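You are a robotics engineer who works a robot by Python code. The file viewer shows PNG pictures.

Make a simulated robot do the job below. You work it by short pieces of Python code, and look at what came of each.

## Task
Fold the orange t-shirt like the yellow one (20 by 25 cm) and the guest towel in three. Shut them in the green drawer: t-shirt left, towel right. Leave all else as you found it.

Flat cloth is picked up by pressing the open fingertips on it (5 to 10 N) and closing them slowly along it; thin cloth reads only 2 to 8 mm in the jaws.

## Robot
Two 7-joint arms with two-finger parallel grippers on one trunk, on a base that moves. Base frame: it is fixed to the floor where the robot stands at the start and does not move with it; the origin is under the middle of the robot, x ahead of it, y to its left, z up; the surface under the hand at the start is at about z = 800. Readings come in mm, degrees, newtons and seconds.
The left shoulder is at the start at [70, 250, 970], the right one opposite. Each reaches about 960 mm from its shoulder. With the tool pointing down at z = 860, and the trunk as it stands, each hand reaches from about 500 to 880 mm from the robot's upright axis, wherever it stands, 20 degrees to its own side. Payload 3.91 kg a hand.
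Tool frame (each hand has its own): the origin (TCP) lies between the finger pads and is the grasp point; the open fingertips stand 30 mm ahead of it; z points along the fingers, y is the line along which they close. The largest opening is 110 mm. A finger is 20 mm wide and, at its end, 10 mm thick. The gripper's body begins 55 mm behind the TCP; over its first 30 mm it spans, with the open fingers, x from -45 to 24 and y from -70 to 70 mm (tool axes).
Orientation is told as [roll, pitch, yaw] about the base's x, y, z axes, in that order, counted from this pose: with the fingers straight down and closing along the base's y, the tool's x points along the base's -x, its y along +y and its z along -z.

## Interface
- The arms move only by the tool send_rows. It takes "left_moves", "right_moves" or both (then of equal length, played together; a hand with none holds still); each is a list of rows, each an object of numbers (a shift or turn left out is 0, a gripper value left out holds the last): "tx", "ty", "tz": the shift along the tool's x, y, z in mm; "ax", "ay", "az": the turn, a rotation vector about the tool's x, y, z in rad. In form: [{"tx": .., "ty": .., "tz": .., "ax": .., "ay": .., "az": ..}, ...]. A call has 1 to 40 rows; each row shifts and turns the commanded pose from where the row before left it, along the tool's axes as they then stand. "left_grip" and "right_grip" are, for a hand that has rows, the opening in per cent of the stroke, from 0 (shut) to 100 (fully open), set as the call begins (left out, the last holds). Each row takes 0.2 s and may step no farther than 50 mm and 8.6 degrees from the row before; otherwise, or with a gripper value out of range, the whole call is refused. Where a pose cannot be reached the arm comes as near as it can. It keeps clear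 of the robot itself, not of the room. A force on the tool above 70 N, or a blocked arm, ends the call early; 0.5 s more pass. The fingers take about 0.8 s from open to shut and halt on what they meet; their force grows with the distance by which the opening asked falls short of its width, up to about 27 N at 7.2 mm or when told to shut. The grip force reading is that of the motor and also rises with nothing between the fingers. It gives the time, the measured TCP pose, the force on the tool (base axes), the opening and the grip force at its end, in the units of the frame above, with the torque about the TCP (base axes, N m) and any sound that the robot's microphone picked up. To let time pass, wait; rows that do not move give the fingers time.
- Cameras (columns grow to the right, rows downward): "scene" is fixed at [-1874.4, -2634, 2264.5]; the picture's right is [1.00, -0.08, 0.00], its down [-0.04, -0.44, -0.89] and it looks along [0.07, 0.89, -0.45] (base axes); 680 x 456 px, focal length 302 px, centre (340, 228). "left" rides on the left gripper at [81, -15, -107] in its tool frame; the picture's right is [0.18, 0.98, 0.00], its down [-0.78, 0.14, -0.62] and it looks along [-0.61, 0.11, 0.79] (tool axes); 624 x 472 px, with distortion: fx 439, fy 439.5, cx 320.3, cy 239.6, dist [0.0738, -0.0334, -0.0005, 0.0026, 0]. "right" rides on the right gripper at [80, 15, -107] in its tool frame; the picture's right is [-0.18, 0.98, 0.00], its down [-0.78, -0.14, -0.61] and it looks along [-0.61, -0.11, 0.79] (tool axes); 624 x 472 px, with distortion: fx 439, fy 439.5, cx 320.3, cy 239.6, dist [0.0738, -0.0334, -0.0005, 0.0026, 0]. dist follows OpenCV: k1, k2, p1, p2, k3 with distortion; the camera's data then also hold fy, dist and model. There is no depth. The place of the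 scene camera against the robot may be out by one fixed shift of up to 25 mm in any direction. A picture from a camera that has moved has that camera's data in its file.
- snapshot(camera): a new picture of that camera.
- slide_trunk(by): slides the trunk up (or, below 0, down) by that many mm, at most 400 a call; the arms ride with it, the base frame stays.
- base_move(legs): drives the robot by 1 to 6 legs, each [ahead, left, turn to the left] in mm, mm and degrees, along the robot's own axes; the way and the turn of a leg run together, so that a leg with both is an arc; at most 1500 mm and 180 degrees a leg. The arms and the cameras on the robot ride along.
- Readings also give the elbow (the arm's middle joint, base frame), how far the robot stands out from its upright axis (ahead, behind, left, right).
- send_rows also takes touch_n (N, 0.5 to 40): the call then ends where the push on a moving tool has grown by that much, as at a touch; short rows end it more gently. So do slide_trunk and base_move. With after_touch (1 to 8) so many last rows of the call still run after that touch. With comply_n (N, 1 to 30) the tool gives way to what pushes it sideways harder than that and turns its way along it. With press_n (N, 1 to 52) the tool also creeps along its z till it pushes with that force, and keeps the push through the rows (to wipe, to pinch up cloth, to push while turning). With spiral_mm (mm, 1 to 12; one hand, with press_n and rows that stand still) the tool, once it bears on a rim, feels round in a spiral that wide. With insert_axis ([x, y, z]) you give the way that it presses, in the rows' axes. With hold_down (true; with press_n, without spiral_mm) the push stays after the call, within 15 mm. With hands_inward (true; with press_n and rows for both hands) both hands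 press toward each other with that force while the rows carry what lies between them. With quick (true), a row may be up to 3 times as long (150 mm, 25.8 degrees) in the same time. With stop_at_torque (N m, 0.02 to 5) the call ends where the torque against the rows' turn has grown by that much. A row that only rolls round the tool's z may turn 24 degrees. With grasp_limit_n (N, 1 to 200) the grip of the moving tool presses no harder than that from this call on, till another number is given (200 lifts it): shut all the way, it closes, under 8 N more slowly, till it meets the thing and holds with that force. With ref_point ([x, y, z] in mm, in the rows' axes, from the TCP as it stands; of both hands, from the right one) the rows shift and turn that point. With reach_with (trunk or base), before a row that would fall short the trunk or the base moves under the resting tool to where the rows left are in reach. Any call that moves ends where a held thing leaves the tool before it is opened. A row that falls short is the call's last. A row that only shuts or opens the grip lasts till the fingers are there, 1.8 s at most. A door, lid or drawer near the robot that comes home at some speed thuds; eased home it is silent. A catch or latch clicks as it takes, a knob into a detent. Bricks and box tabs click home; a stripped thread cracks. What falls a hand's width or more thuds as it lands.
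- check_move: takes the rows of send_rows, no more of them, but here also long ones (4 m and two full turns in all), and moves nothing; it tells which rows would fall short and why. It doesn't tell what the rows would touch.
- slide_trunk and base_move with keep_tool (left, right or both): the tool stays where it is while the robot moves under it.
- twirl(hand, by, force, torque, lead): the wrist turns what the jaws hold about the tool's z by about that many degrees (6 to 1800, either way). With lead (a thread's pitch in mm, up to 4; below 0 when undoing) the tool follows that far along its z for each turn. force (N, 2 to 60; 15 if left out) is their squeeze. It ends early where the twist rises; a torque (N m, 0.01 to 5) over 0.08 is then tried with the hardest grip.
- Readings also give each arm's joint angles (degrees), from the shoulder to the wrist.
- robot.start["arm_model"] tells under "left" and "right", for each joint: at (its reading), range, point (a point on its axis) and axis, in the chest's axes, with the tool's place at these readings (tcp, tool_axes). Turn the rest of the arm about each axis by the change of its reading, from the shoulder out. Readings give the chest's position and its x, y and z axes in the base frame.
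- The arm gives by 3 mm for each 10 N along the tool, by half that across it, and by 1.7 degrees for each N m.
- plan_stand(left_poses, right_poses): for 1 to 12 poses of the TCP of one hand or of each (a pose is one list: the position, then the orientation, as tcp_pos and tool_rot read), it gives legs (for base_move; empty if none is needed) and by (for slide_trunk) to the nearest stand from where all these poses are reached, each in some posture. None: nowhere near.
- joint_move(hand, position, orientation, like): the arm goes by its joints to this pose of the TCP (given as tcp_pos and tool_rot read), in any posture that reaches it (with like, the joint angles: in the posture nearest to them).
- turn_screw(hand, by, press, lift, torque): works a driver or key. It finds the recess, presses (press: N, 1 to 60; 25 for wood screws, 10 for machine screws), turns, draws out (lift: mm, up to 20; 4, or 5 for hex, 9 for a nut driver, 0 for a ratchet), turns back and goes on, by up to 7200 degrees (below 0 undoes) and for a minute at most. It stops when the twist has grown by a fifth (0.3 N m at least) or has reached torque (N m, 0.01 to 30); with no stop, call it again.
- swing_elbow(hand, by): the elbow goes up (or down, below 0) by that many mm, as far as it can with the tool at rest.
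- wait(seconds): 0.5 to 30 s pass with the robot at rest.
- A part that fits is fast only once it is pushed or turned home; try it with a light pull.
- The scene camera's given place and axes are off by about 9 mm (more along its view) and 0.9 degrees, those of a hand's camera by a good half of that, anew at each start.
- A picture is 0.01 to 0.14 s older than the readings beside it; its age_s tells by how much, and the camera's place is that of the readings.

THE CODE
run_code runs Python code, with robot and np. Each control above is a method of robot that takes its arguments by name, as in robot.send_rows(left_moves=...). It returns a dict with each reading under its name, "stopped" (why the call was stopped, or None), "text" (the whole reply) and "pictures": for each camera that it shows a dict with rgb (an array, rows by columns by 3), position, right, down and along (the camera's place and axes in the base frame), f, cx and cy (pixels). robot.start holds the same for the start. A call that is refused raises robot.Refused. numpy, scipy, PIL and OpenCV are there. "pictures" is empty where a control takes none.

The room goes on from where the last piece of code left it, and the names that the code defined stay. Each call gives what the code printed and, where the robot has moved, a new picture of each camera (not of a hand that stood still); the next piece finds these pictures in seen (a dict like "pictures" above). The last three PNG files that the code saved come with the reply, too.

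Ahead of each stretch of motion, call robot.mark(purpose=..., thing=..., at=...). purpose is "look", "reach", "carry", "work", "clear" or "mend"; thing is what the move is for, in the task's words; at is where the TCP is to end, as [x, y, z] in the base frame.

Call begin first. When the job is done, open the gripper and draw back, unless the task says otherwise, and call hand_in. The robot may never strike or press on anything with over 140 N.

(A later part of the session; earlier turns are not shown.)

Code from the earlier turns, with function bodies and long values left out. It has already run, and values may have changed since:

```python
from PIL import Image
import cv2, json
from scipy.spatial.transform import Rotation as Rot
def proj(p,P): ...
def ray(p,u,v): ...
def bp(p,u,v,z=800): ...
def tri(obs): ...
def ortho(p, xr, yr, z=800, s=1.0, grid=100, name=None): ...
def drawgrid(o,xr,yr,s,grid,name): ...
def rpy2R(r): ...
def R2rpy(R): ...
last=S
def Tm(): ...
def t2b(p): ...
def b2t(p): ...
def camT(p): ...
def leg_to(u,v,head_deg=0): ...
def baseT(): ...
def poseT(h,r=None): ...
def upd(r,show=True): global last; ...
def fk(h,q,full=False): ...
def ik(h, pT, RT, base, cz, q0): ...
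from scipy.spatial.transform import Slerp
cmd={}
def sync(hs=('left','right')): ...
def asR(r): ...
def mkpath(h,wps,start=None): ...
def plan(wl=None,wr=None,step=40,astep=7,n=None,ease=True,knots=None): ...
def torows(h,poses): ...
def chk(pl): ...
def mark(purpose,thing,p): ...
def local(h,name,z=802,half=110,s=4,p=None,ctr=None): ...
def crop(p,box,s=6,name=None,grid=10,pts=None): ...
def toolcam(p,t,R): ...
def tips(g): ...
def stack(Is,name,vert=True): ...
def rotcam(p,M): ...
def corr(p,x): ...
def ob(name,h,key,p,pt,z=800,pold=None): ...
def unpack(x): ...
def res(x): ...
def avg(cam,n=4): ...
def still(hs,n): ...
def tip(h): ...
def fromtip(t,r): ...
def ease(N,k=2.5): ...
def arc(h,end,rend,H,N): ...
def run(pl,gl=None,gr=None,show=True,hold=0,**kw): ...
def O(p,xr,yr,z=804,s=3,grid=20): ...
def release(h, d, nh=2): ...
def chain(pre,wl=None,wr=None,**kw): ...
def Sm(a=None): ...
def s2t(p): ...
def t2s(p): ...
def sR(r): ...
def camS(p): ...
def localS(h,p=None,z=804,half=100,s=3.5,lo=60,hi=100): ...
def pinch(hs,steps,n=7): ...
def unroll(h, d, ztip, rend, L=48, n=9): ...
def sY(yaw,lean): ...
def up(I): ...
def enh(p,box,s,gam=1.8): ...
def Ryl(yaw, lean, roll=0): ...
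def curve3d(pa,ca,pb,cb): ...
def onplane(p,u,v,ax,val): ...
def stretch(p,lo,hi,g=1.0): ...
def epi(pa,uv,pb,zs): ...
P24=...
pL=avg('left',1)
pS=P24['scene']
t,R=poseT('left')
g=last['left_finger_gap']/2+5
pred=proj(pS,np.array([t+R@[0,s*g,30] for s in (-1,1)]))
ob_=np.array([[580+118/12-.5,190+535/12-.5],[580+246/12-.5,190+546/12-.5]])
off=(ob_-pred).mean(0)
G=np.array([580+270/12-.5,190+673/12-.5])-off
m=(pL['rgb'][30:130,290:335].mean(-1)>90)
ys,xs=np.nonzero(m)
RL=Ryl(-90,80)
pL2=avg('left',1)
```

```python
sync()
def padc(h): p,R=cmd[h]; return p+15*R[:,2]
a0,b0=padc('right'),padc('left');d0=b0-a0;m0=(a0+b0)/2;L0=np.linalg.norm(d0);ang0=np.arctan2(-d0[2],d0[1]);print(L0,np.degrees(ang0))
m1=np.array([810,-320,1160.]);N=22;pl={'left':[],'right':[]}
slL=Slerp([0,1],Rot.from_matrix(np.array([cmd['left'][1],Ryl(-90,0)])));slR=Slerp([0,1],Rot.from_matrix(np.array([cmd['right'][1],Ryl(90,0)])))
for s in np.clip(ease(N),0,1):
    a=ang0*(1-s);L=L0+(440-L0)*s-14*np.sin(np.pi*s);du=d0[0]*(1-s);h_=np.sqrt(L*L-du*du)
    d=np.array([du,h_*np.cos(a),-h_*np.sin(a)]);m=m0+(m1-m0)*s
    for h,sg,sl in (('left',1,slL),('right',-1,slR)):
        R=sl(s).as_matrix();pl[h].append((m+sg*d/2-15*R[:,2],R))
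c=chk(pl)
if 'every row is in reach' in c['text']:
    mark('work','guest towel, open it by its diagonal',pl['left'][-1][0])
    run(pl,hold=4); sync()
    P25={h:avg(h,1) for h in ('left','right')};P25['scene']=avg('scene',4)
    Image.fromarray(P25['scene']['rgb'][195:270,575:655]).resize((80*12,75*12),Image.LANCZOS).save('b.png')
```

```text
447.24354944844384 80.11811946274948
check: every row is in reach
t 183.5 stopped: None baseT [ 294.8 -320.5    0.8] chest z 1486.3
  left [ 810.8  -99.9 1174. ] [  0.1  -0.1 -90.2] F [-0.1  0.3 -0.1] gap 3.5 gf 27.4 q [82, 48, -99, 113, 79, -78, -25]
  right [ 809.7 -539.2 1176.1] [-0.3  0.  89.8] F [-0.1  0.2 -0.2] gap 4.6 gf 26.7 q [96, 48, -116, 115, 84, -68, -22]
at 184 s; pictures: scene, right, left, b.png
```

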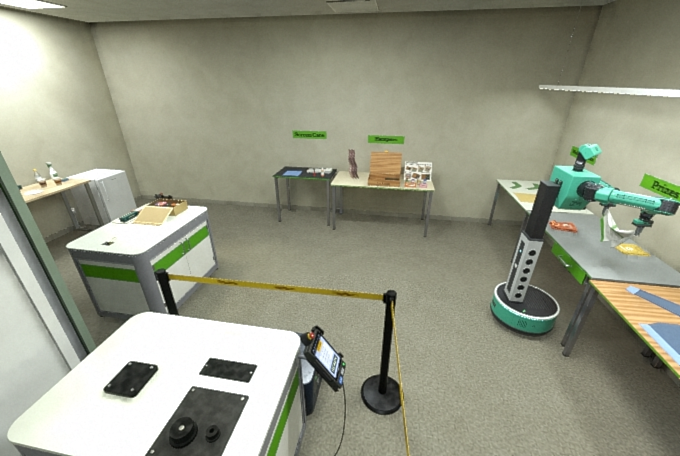

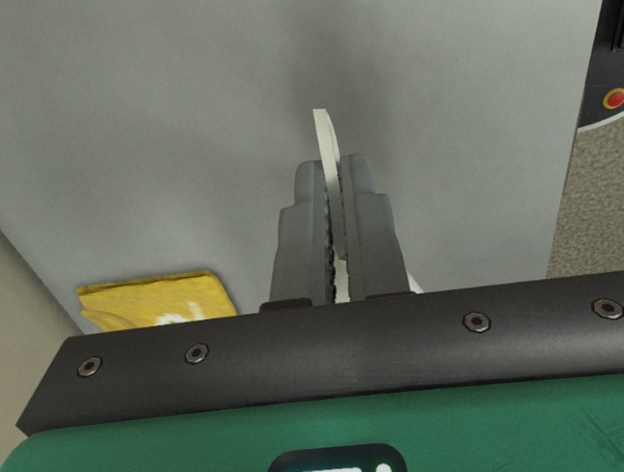

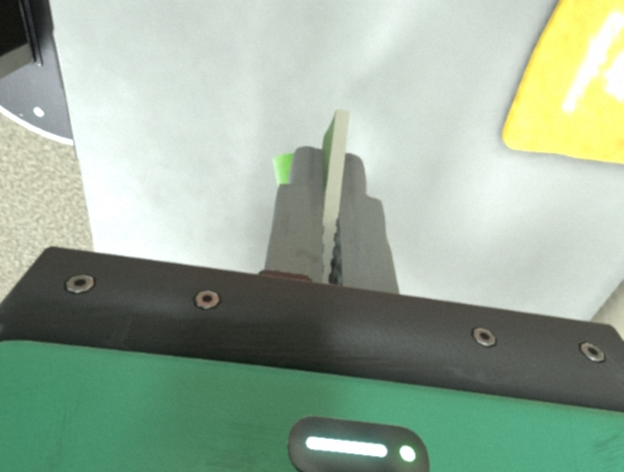

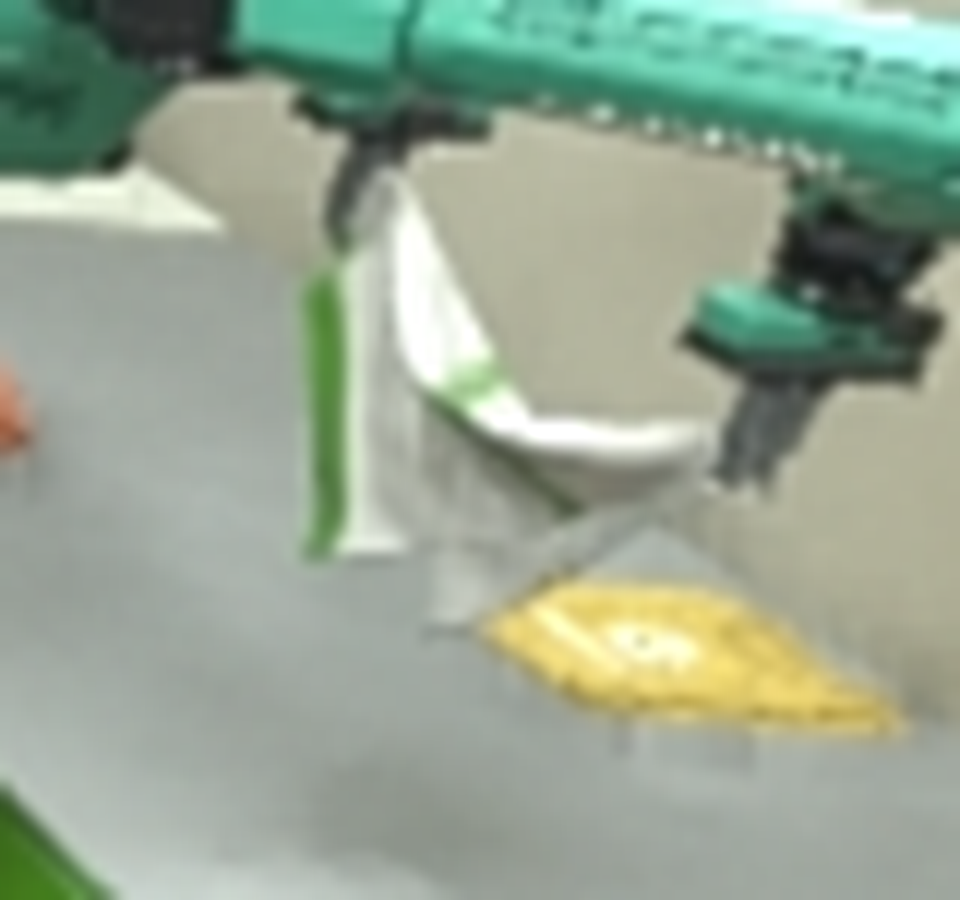

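```python
RLd,RRd=Ryl(-90,0),Ryl(90,0)
def both(pts,vc,half): 
    return [((u,vc+w,z),RLd) for (u,z),w in zip(pts,half)],[((u,vc-w,z),RRd) for (u,z),w in zip(pts,half)]
wl,wr=both([(880,1135),(860,1070),(760,965),(670,885),(615,850)],-315,[232,237,237,237,237])
pl=plan(wl,wr,step=22)
c=chk(pl)
if 'every row is in reach' in c['text']:
    mark('work','guest towel, lay it on the table',wl[-1][0])
    run(pl,hold=2); sync()
    P26={h:avg(h,2) for h in ('left','right')};P26['scene']=avg('scene',6)
    O(P26['scene'],(500,1050),(-700,50),z=806,s=1.3,grid=50).save('b.png')
```

```text
check: every row is in reach
t 190.1 stopped: None baseT [ 294.8 -320.5    0.8] chest z 1486.5
  left [615.3 -78.4 850. ] [  0.1  -0.1 -89.8] F [0.4 0.3 0.4] gap 3.5 gf 27.0 q [46, 45, -113, 103, 36, -53, -6]
  right [ 613.6 -552.7  850.5] [ 0.   0.1 90.2] F [ 0.   0.7 -0.1] gap 4.6 gf 26.0 q [55, 42, -126, 104, 35, -49, 5]
at 190 s; pictures: scene, right, left, b.png
```

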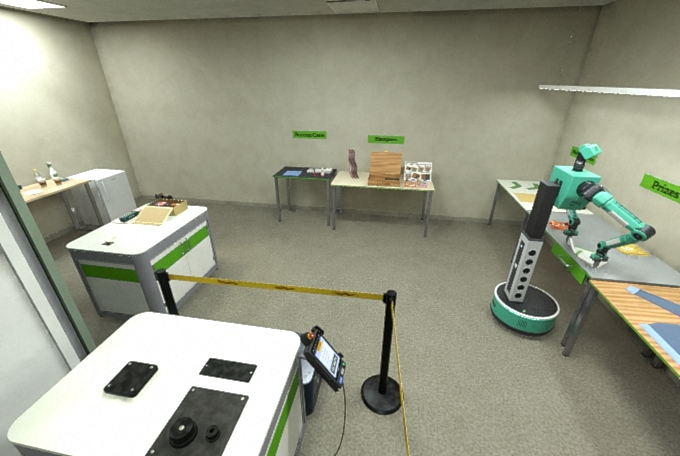

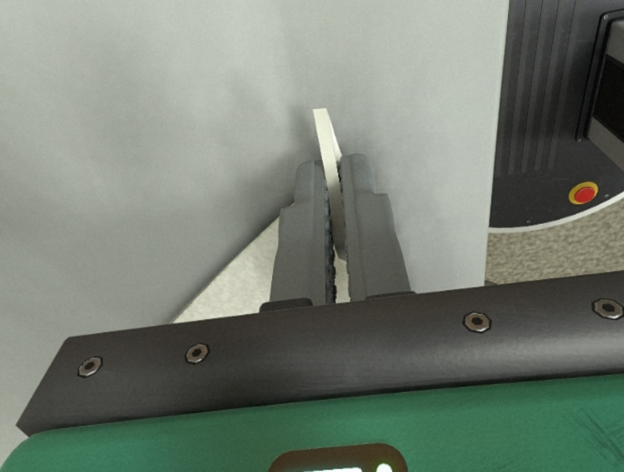

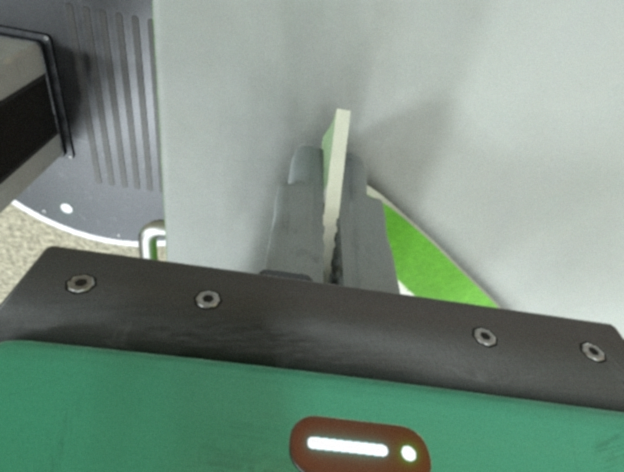

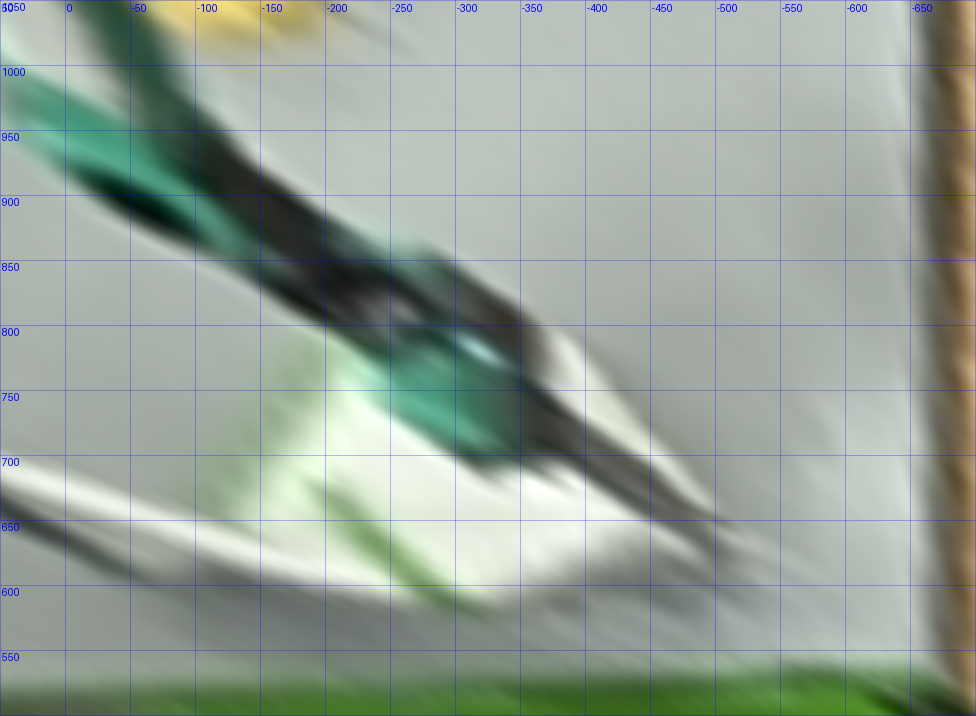

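```python
p0,R_=cmd['left']
pre={'left':[(p0,R_),(p0+[0,2,2],R_),(p0+[0,10,15],R_),(p0+[0,18,45],R_)]}
pl=chain(pre,[((630,-110,1020),Ryl(-70,0)),((660,-250,1130),Ryl(-30,0))],None,step=35)
c=chk(pl)
if 'every row is in reach' in c['text']:
    mark('reach','guest towel, second white corner',[660,-250,1130])
    run(pl,gl=100); sync(['left'])
    P27={h:avg(h,6) for h in ('left',)};P27['scene']=avg('scene',6)
    O(stretch(P27['left'],100,255,1.5),(560,960),(-600,-50),z=806,s=2.4,grid=50).save('a.png')
```

```text
check: every row is in reach
t 194.7 stopped: None baseT [ 294.8 -320.4    0.8] chest z 1487.4
  left [ 659.6 -250.6 1130.3] [ -0.2   0.  -29.9] F [0.  0.6 0.4] gap 109.6 gf 0.0 q [59, 30, -88, 127, 60, -94, 64]
  right [ 613.6 -553.1  850.6] [ 0.   0.1 90.2] F [-0.2  0.6 -0.1] gap 4.6 gf 27.0 q [55, 42, -126, 104, 35, -48, 5]
at 195 s; pictures: scene, left, a.png
```

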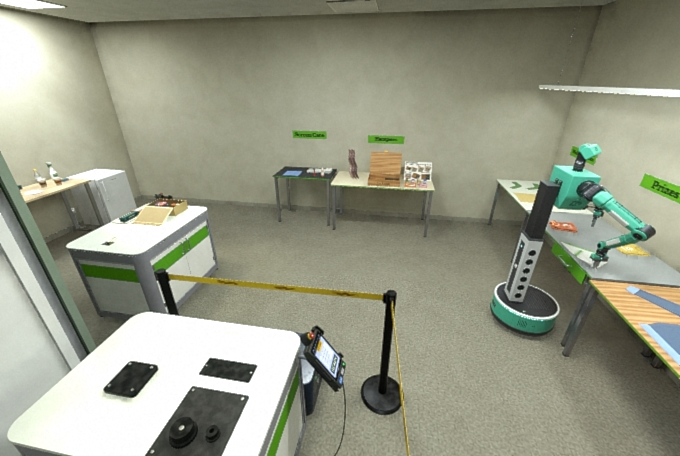

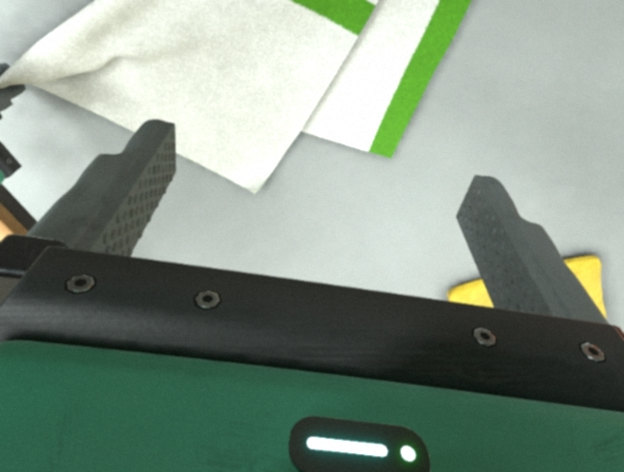

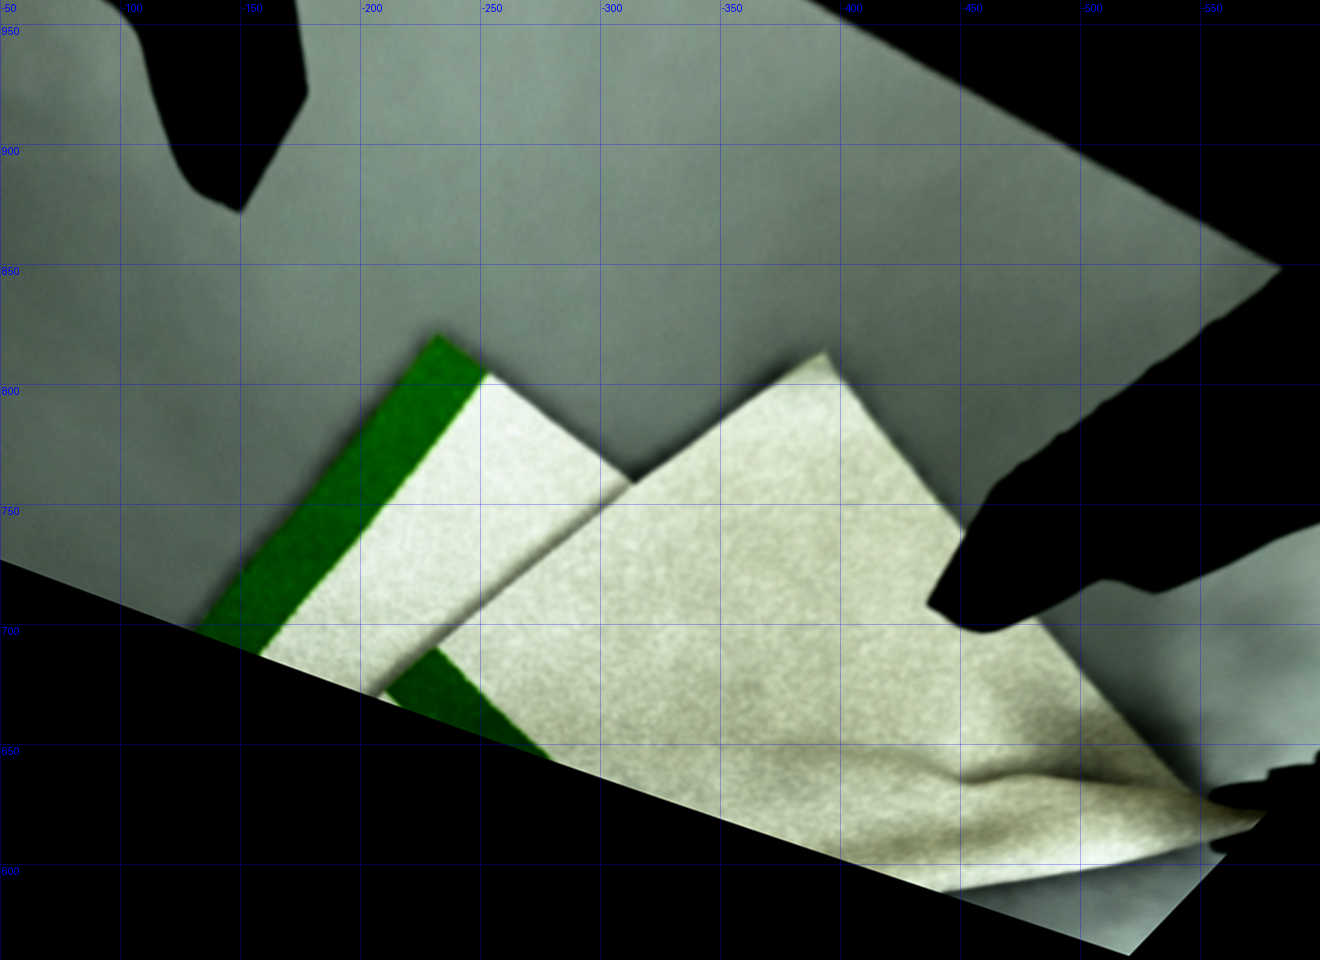

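```python
YW=-141.5
pl=plan([((784,-381,890),Ryl(YW,0))],None,step=30)
c=chk(pl)
if 'every row is in reach' in c['text']:
    run(pl,gl=36); sync(['left'])
    SA=YW+90
    p=avg('left',6); localS('left',stretch(p,60,255,1.3),z=806,lo=80,hi=70,half=80,s=6).save('a.png'); print(t2s(cmd['left'][0]))
```

```text
check: every row is in reach
t 199.6 stopped: None baseT [ 294.8 -320.5    0.8] chest z 1485.8
  left [ 783.6 -380.6  889.5] [   0.     0.4 -141.5] F [-0.3  0.2  0.6] gap 39.7 gf 0.0 q [58, 2, -111, 69, 64, -61, -62]
  right [ 613.9 -553.9  850.2] [ 0.   0.  90.2] F [-0.1  0.4 -0.2] gap 4.6 gf 27.1 q [55, 42, -126, 104, 35, -49, 5]
[785.72548621 376.32389018 889.5       ]
at 200 s; pictures: scene, left, a.png
```

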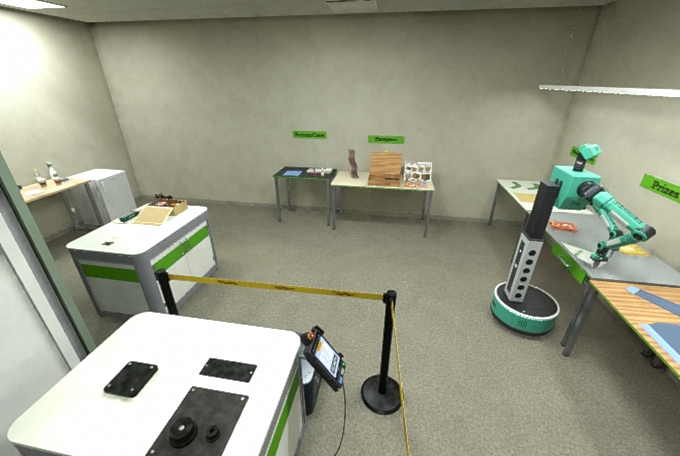

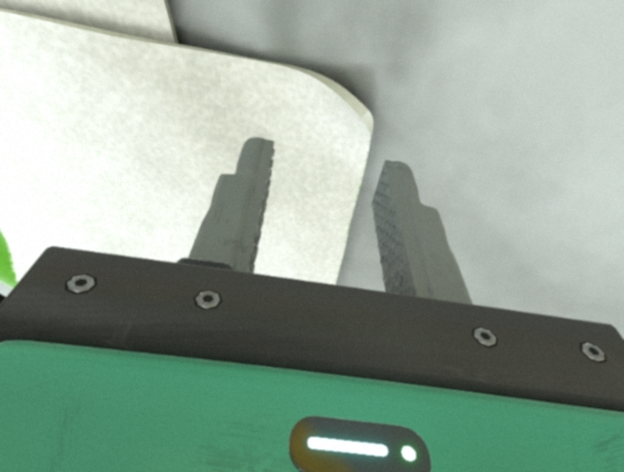

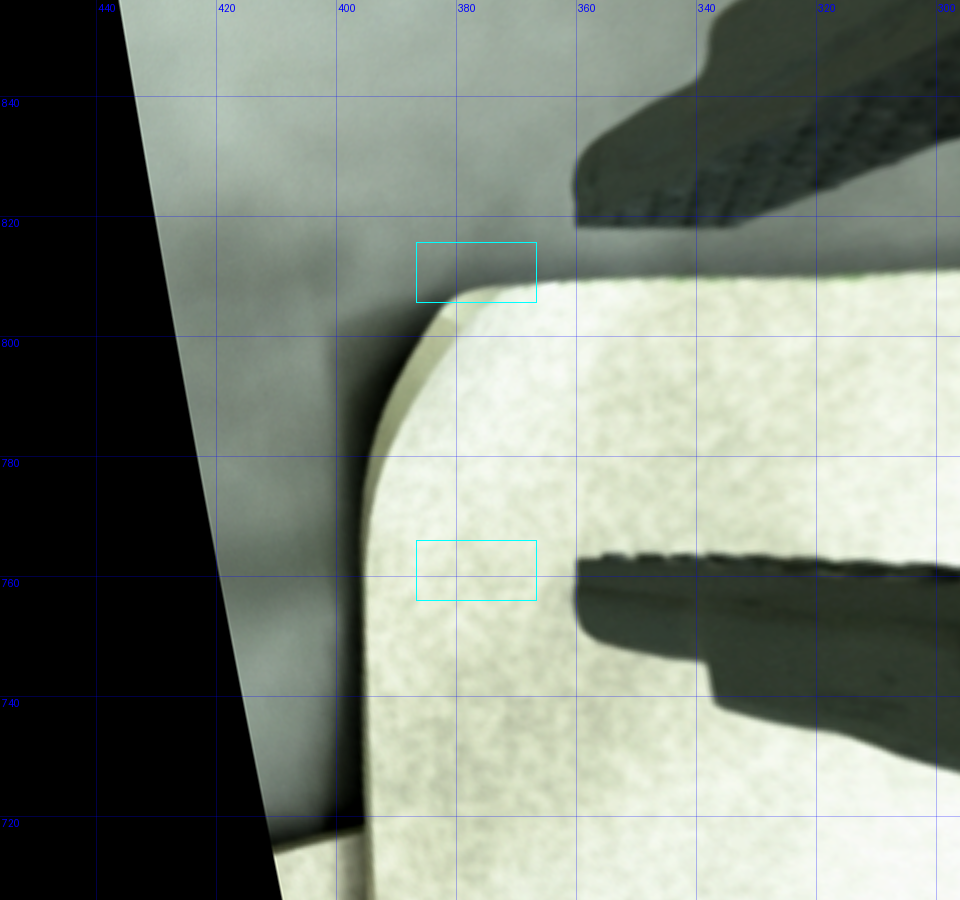

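```python
run(plan([(s2t((781,374,841)),Ryl(YW,0))],None,step=25),show=False)
mark('work','guest towel, pinch the second corner',s2t((781,374,835)))
r=pinch(['left'],[24,13,0],n=7)
crop(avg('left',3),(200,60,460,300),4,'a.png',grid=0)
```

```text
t 205.0 stopped: None baseT [ 294.8 -320.5    0.8] chest z 1486.5
  left [ 778.8 -378.6  835.9] [  -0.2   -0.3 -141.6] F [-0.7 -0.2  7.1] gap 9.7 gf 27.1 q [54, -1, -113, 59, 65, -56, -67]
  right [ 613.6 -553.9  850.4] [ 0.   0.  90.2] F [-0.2  0.3 -0.2] gap 4.6 gf 27.6 q [55, 42, -126, 104, 35, -49, 5]
at 205 s; pictures: scene, left, a.png
```

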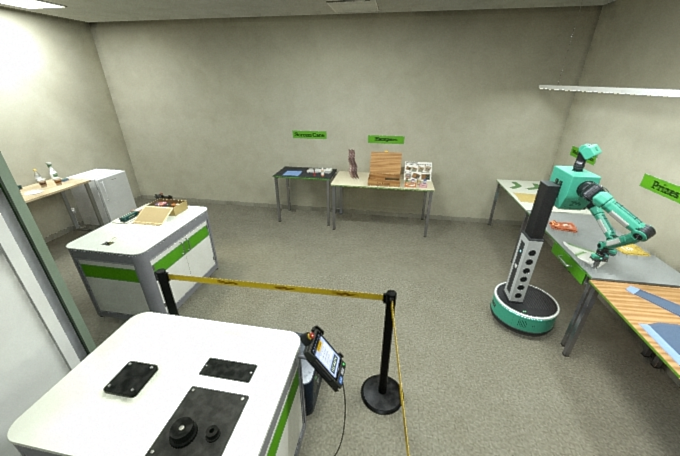

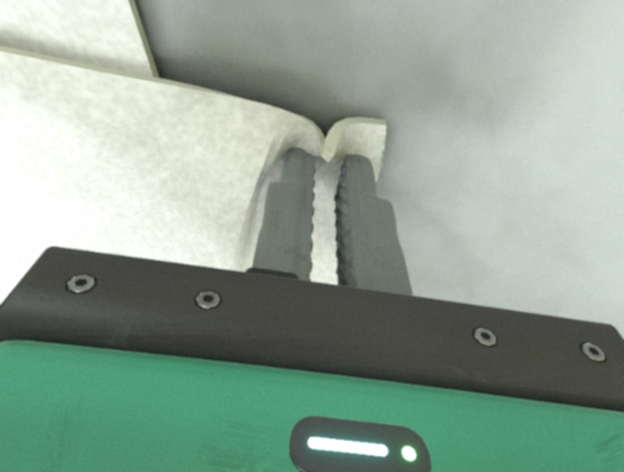

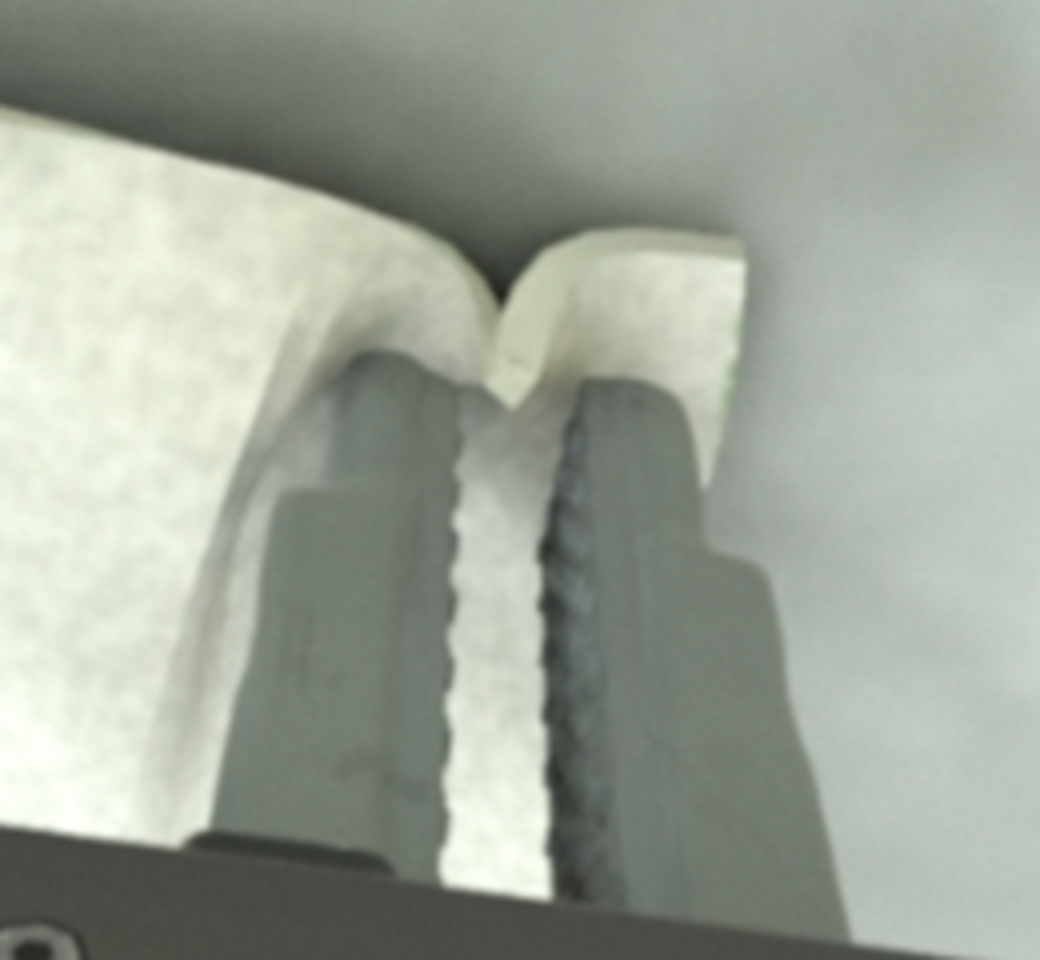

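```python
def pair(mu,mv,z,ang,L,lean,yawL=None,yawR=90):
    d=np.array([np.sin(np.radians(ang)),np.cos(np.radians(ang)),0])*L/2;m=np.array([mu,mv,z],float)
    return fromtip(m+d,Ryl(-90-ang*51.5/43.3 if yawL is None else yawL,0)),fromtip(m-d+[0,0,4],Ryl(yawR,lean))
W=[pair(698,-455,860,42,241,0),pair(705,-420,960,33,242,-6),pair(770,-380,1130,14,245,-14),pair(900,-370,1290,0,249,-20)]
pl=plan([w[0] for w in W],[w[1] for w in W],step=22)
c=chk(pl)
if 'every row is in reach' in c['text']:
    mark('work','guest towel, hang it flat by its short edge',W[-1][0][0])
    run(pl,hold=4); sync()
    P28={h:avg(h,1) for h in ('left','right')};P28['scene']=avg('scene',4)
    Image.fromarray(P28['scene']['rgb'][195:270,590:670]).resize((80*12,75*12),Image.LANCZOS).save('b.png')
```

```text
check: every row is in reach
t 212.5 stopped: None baseT [ 294.8 -320.5    0.8] chest z 1486.2
  left [ 899.3 -244.9 1321.6] [ -0.1  -0.1 -90.1] F [ 0.2 -2.   0.1] gap 9.7 gf 27.0 q [92, 25, -88, 93, 92, -92, -23]
  right [ 903.3 -484.1 1321.5] [ 0.3 19.8 90.2] F [-0.6  3.5 -1.1] gap 4.6 gf 27.9 q [102, 29, -104, 96, 92, -99, -25]
at 216 s; pictures: scene, right, left, b.png
```

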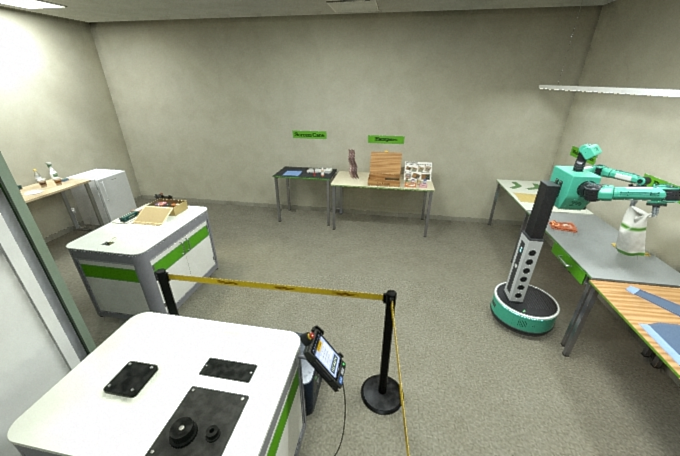

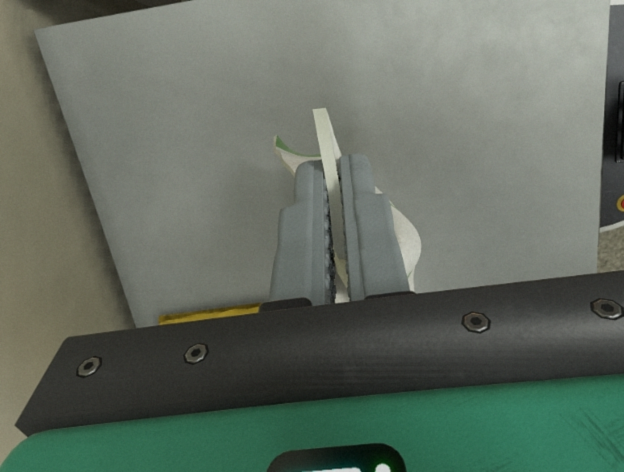

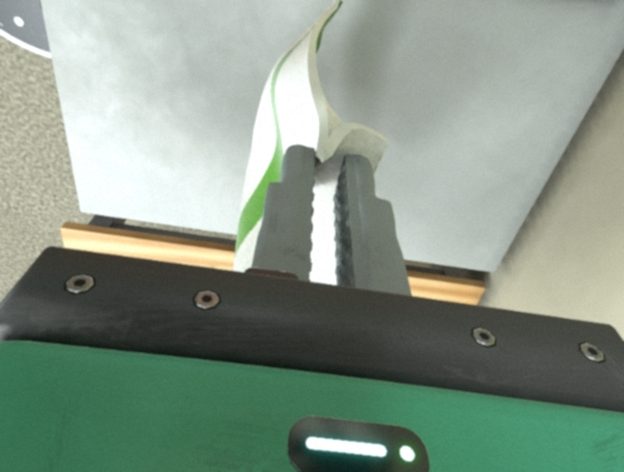

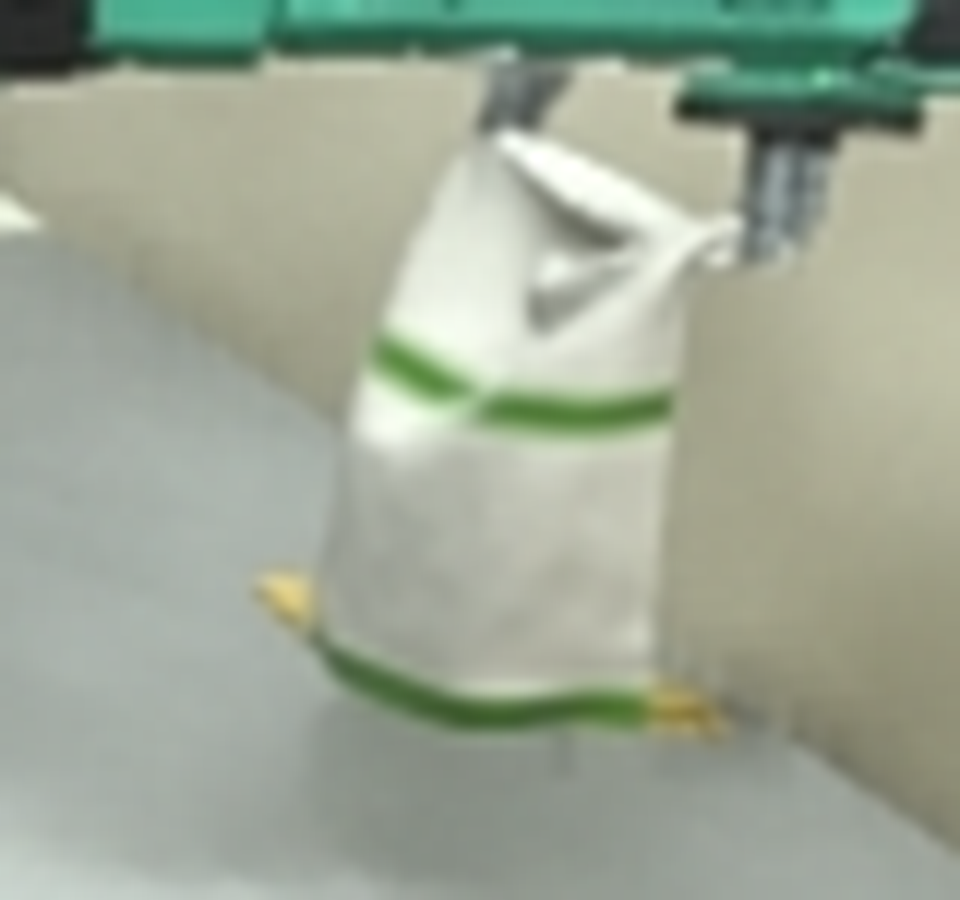

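```python
ps=avg('scene',12)
a=ps['rgb'][200:235,618:662].astype(np.float32)
a=cv2.resize(a,None,fx=24,fy=24,interpolation=cv2.INTER_LANCZOS4);a=a+0.8*(a-cv2.GaussianBlur(a,(0,0),20))
Image.fromarray((np.clip((a-90)/165,0,1)**1.3*255).astype(np.uint8)).save('a.png')
crop(stretch(avg('right',4),60,230,1.0),(250,90,450,310),5,grid=0).rotate(180).save('b.png')
```

```text
at 218 s; pictures: a.png, b.png
```

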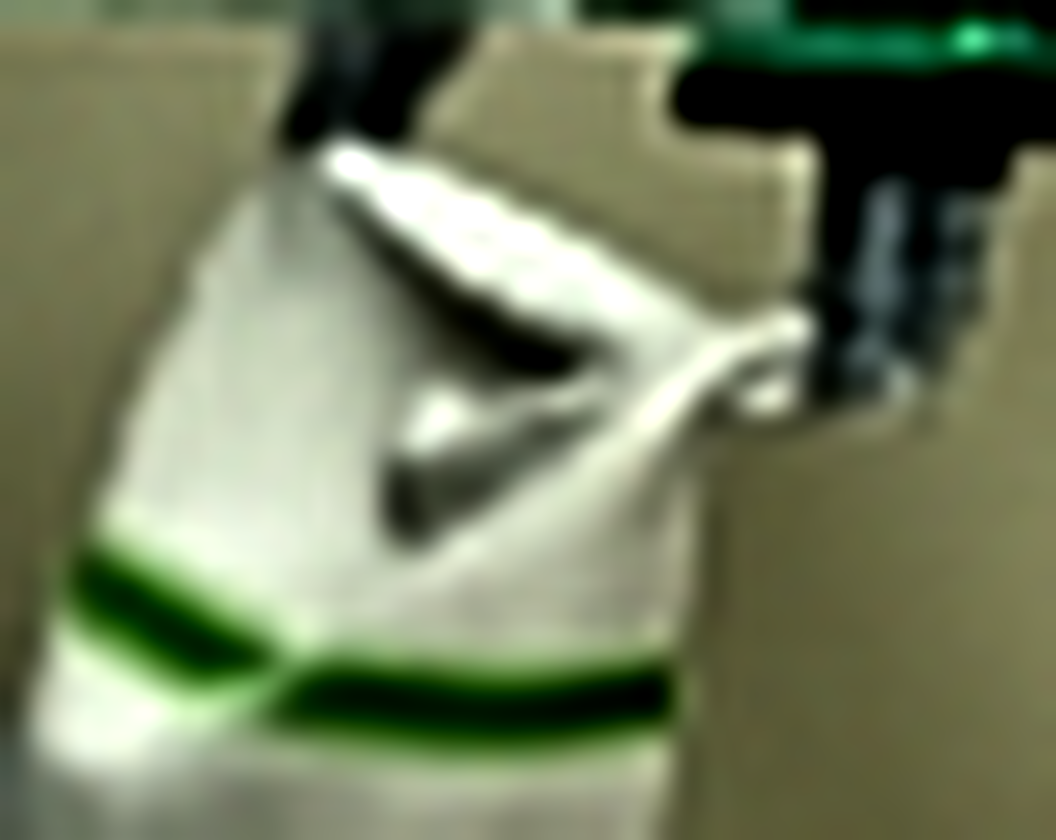

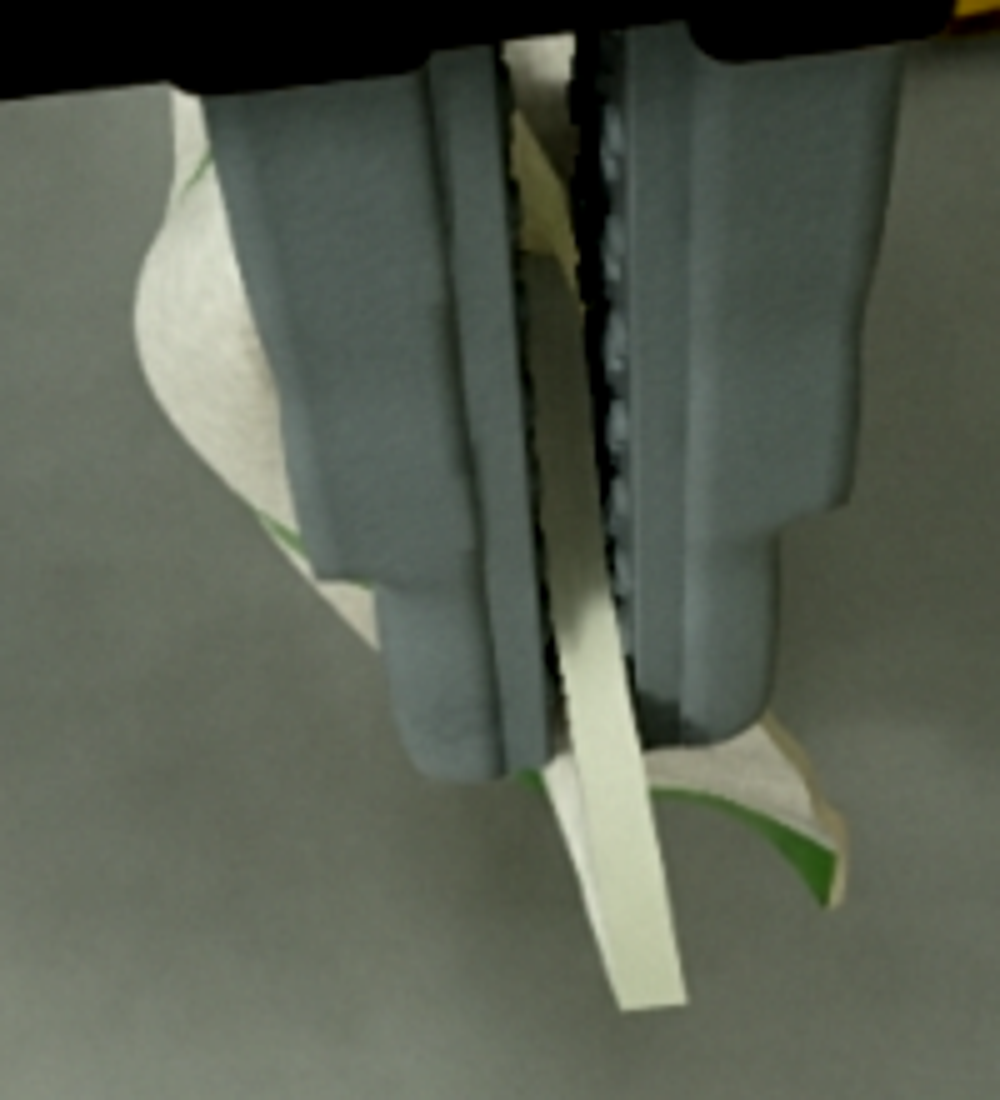

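```python
print(tri([(P28['left'],340,3),(P28['scene'],590+312/12-.5+2.6,195+640/12-.5)]))
sync()
def pr(u,z,L=245,lean=-20,yawR=90,vc=-370):
    return pair(u,vc,z,0,L,lean,-90,yawR)
W=[pr(945,1240,246),pr(935,1195),pr(810,1075),pr(690,955),pr(592,875)]
pl=plan([w[0] for w in W],[w[1] for w in W],step=20)
c=chk(pl);print(len(pl['left']))
if 'every row is in reach' in c['text']:
    mark('work','guest towel, lay it flat',W[-1][0][0])
    run(pl,hold=1); sync()
    P29={h:avg(h,2) for h in ('left','right')};P29['scene']=avg('scene',6)
    stack([O(P29[h],(520,860),(-620,-120),z=805,s=1.6) for h in ('left','right')],'a.png',False)
    Image.fromarray(P29['scene']['rgb'][225:285,565:645]).resize((80*12,60*12),Image.LANCZOS).save('b.png')
```

```text
(array([ 916.12705707, -258.61068688,  893.21546259]), [array([0.5, 0.6]), array([-0.1, -0. ])])
check: every row is in reach
36
t 225.7 stopped: None baseT [ 294.8 -320.5    0.8] chest z 1486.7
  left [ 593.5 -246.2  903.3] [ -0.    0.1 -89.7] F [ 0.1 -0.6  0.3] gap 9.7 gf 26.7 q [50, 25, -115, 108, 39, -69, 11]
  right [ 591.5 -483.6  905.5] [-0.2 20.1 89.7] F [-0.6  2.  -0.6] gap 4.6 gf 27.4 q [58, 25, -126, 109, 45, -80, 17]
at 226 s; pictures: scene, right, left, a.png, b.png
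```

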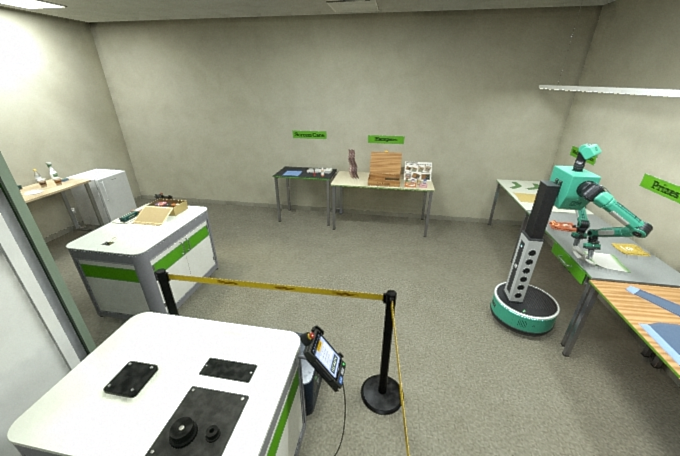

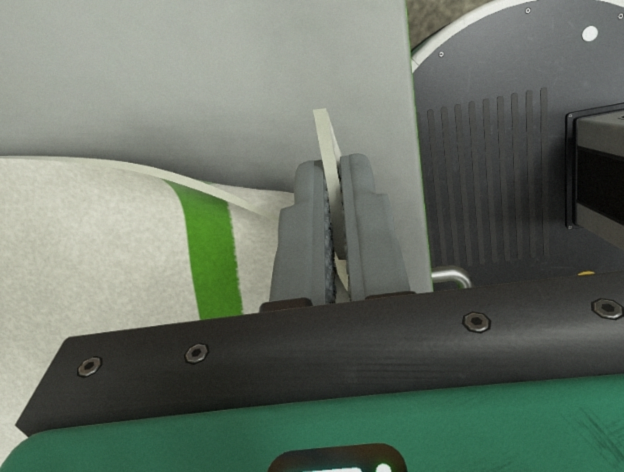

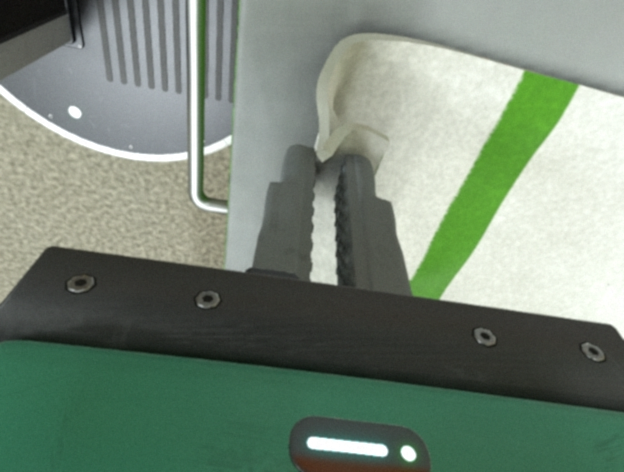

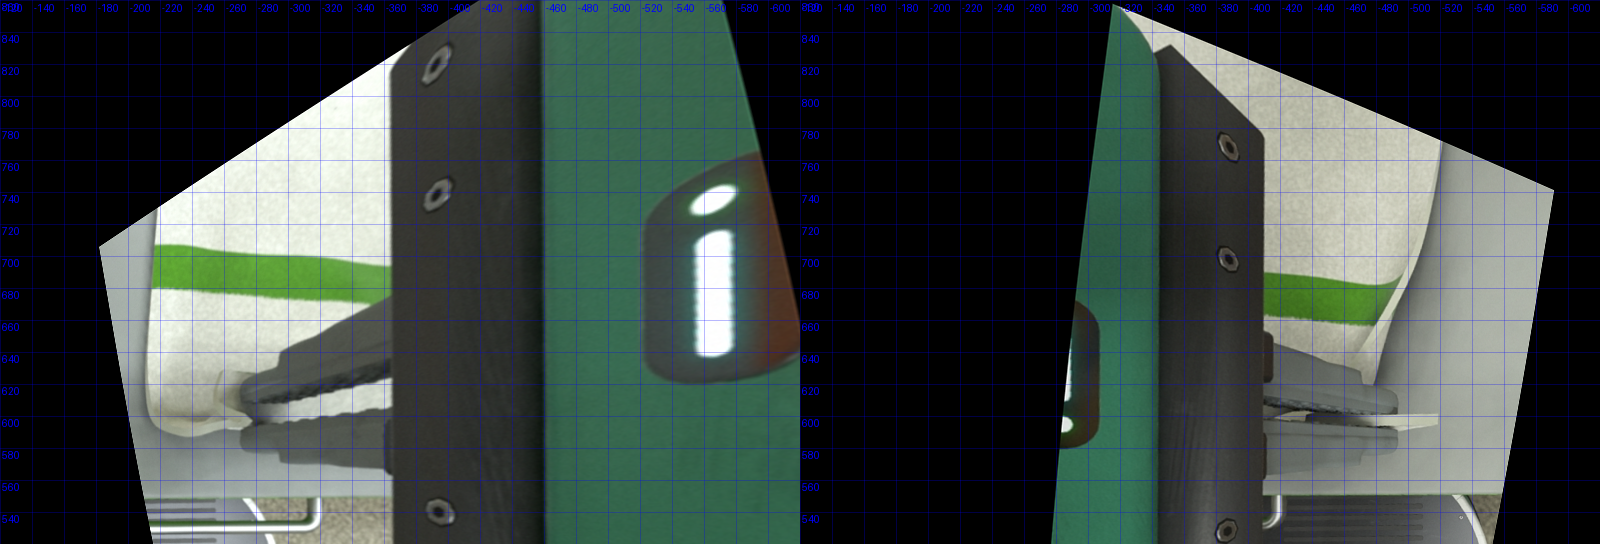

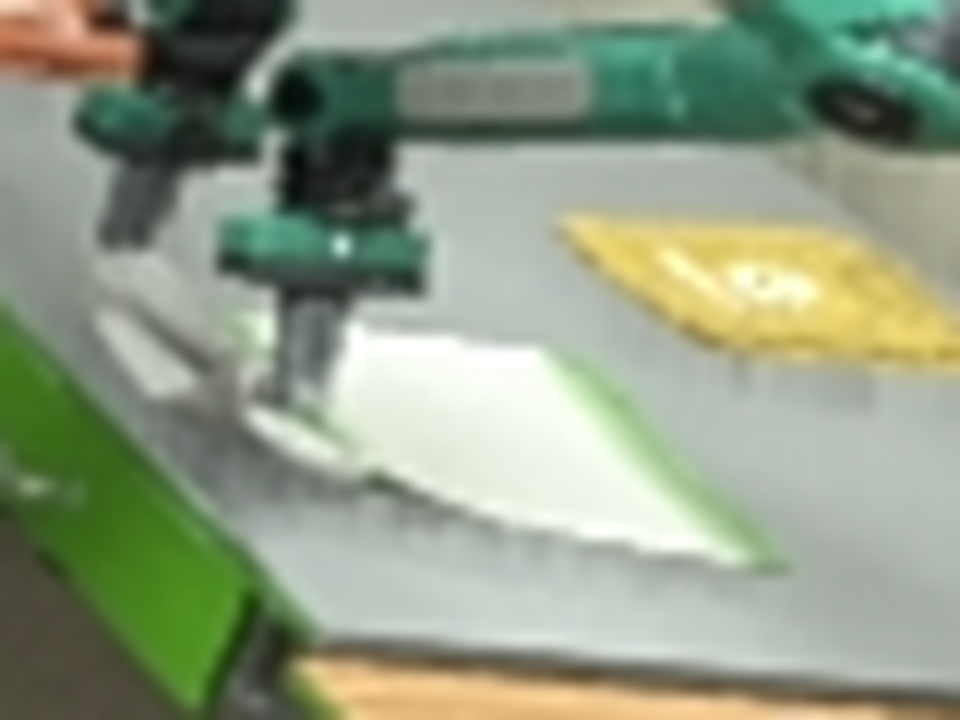

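```python
SA=-4.8; print(t2s(tip('left')),t2s(tip('right')))
wl=[fromtip(s2t((650,-181,884)),Ryl(-92,0)),fromtip(s2t((705,-178,862)),Ryl(-94,0)),fromtip(s2t((745,-177,815)),Ryl(-94.8,0))]
wr=[fromtip(s2t((655,-425,900)),Ryl(98,-14,-5)),fromtip(s2t((725,-426,875)),Ryl(115,-6,-18)),fromtip(s2t((771,-428,817)),Ryl(128,0,-30))]
pl=plan(wl,wr,step=14,astep=4.5)
c=chk(pl);print(len(pl['left']))
if 'every row is in reach' in c['text']:
    mark('work','guest towel, first fold',wl[-1][0])
    run(pl,hold=2); sync()
    P30={h:avg(h,2) for h in ('left','right')};P30['scene']=avg('scene',6)
    stack([O(camS(P30[h]),(600,900),(-500,-100),z=808,s=2) for h in ('left','right')],'a.png',False)
    Image.fromarray(P30['scene']['rgb'][225:285,565:645]).resize((80*12,60*12),Image.LANCZOS).save('b.png')
```

```text
[ 611.97625421 -195.61904456  873.30004569] [ 630.82744859 -442.65089455  877.32734408]
check: every row is in reach
17
t 229.7 stopped: None baseT [ 294.8 -320.5    0.8] chest z 1486.7
  left [ 727.3 -239.4  845.5] [  0.5  -0.2 -95. ] F [-0.  -1.8  0.3] gap 9.7 gf 26.9 q [54, 20, -113, 84, 52, -56, -13]
  right [ 720.3 -500.6  843. ] [-29.7   0.  127.9] F [ 0.9  1.7 -0.6] gap 4.6 gf 27.1 q [52, 40, -123, 95, -5, -33, -4]
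at 230 s; pictures: scene, right, left, a.png, b.png
```

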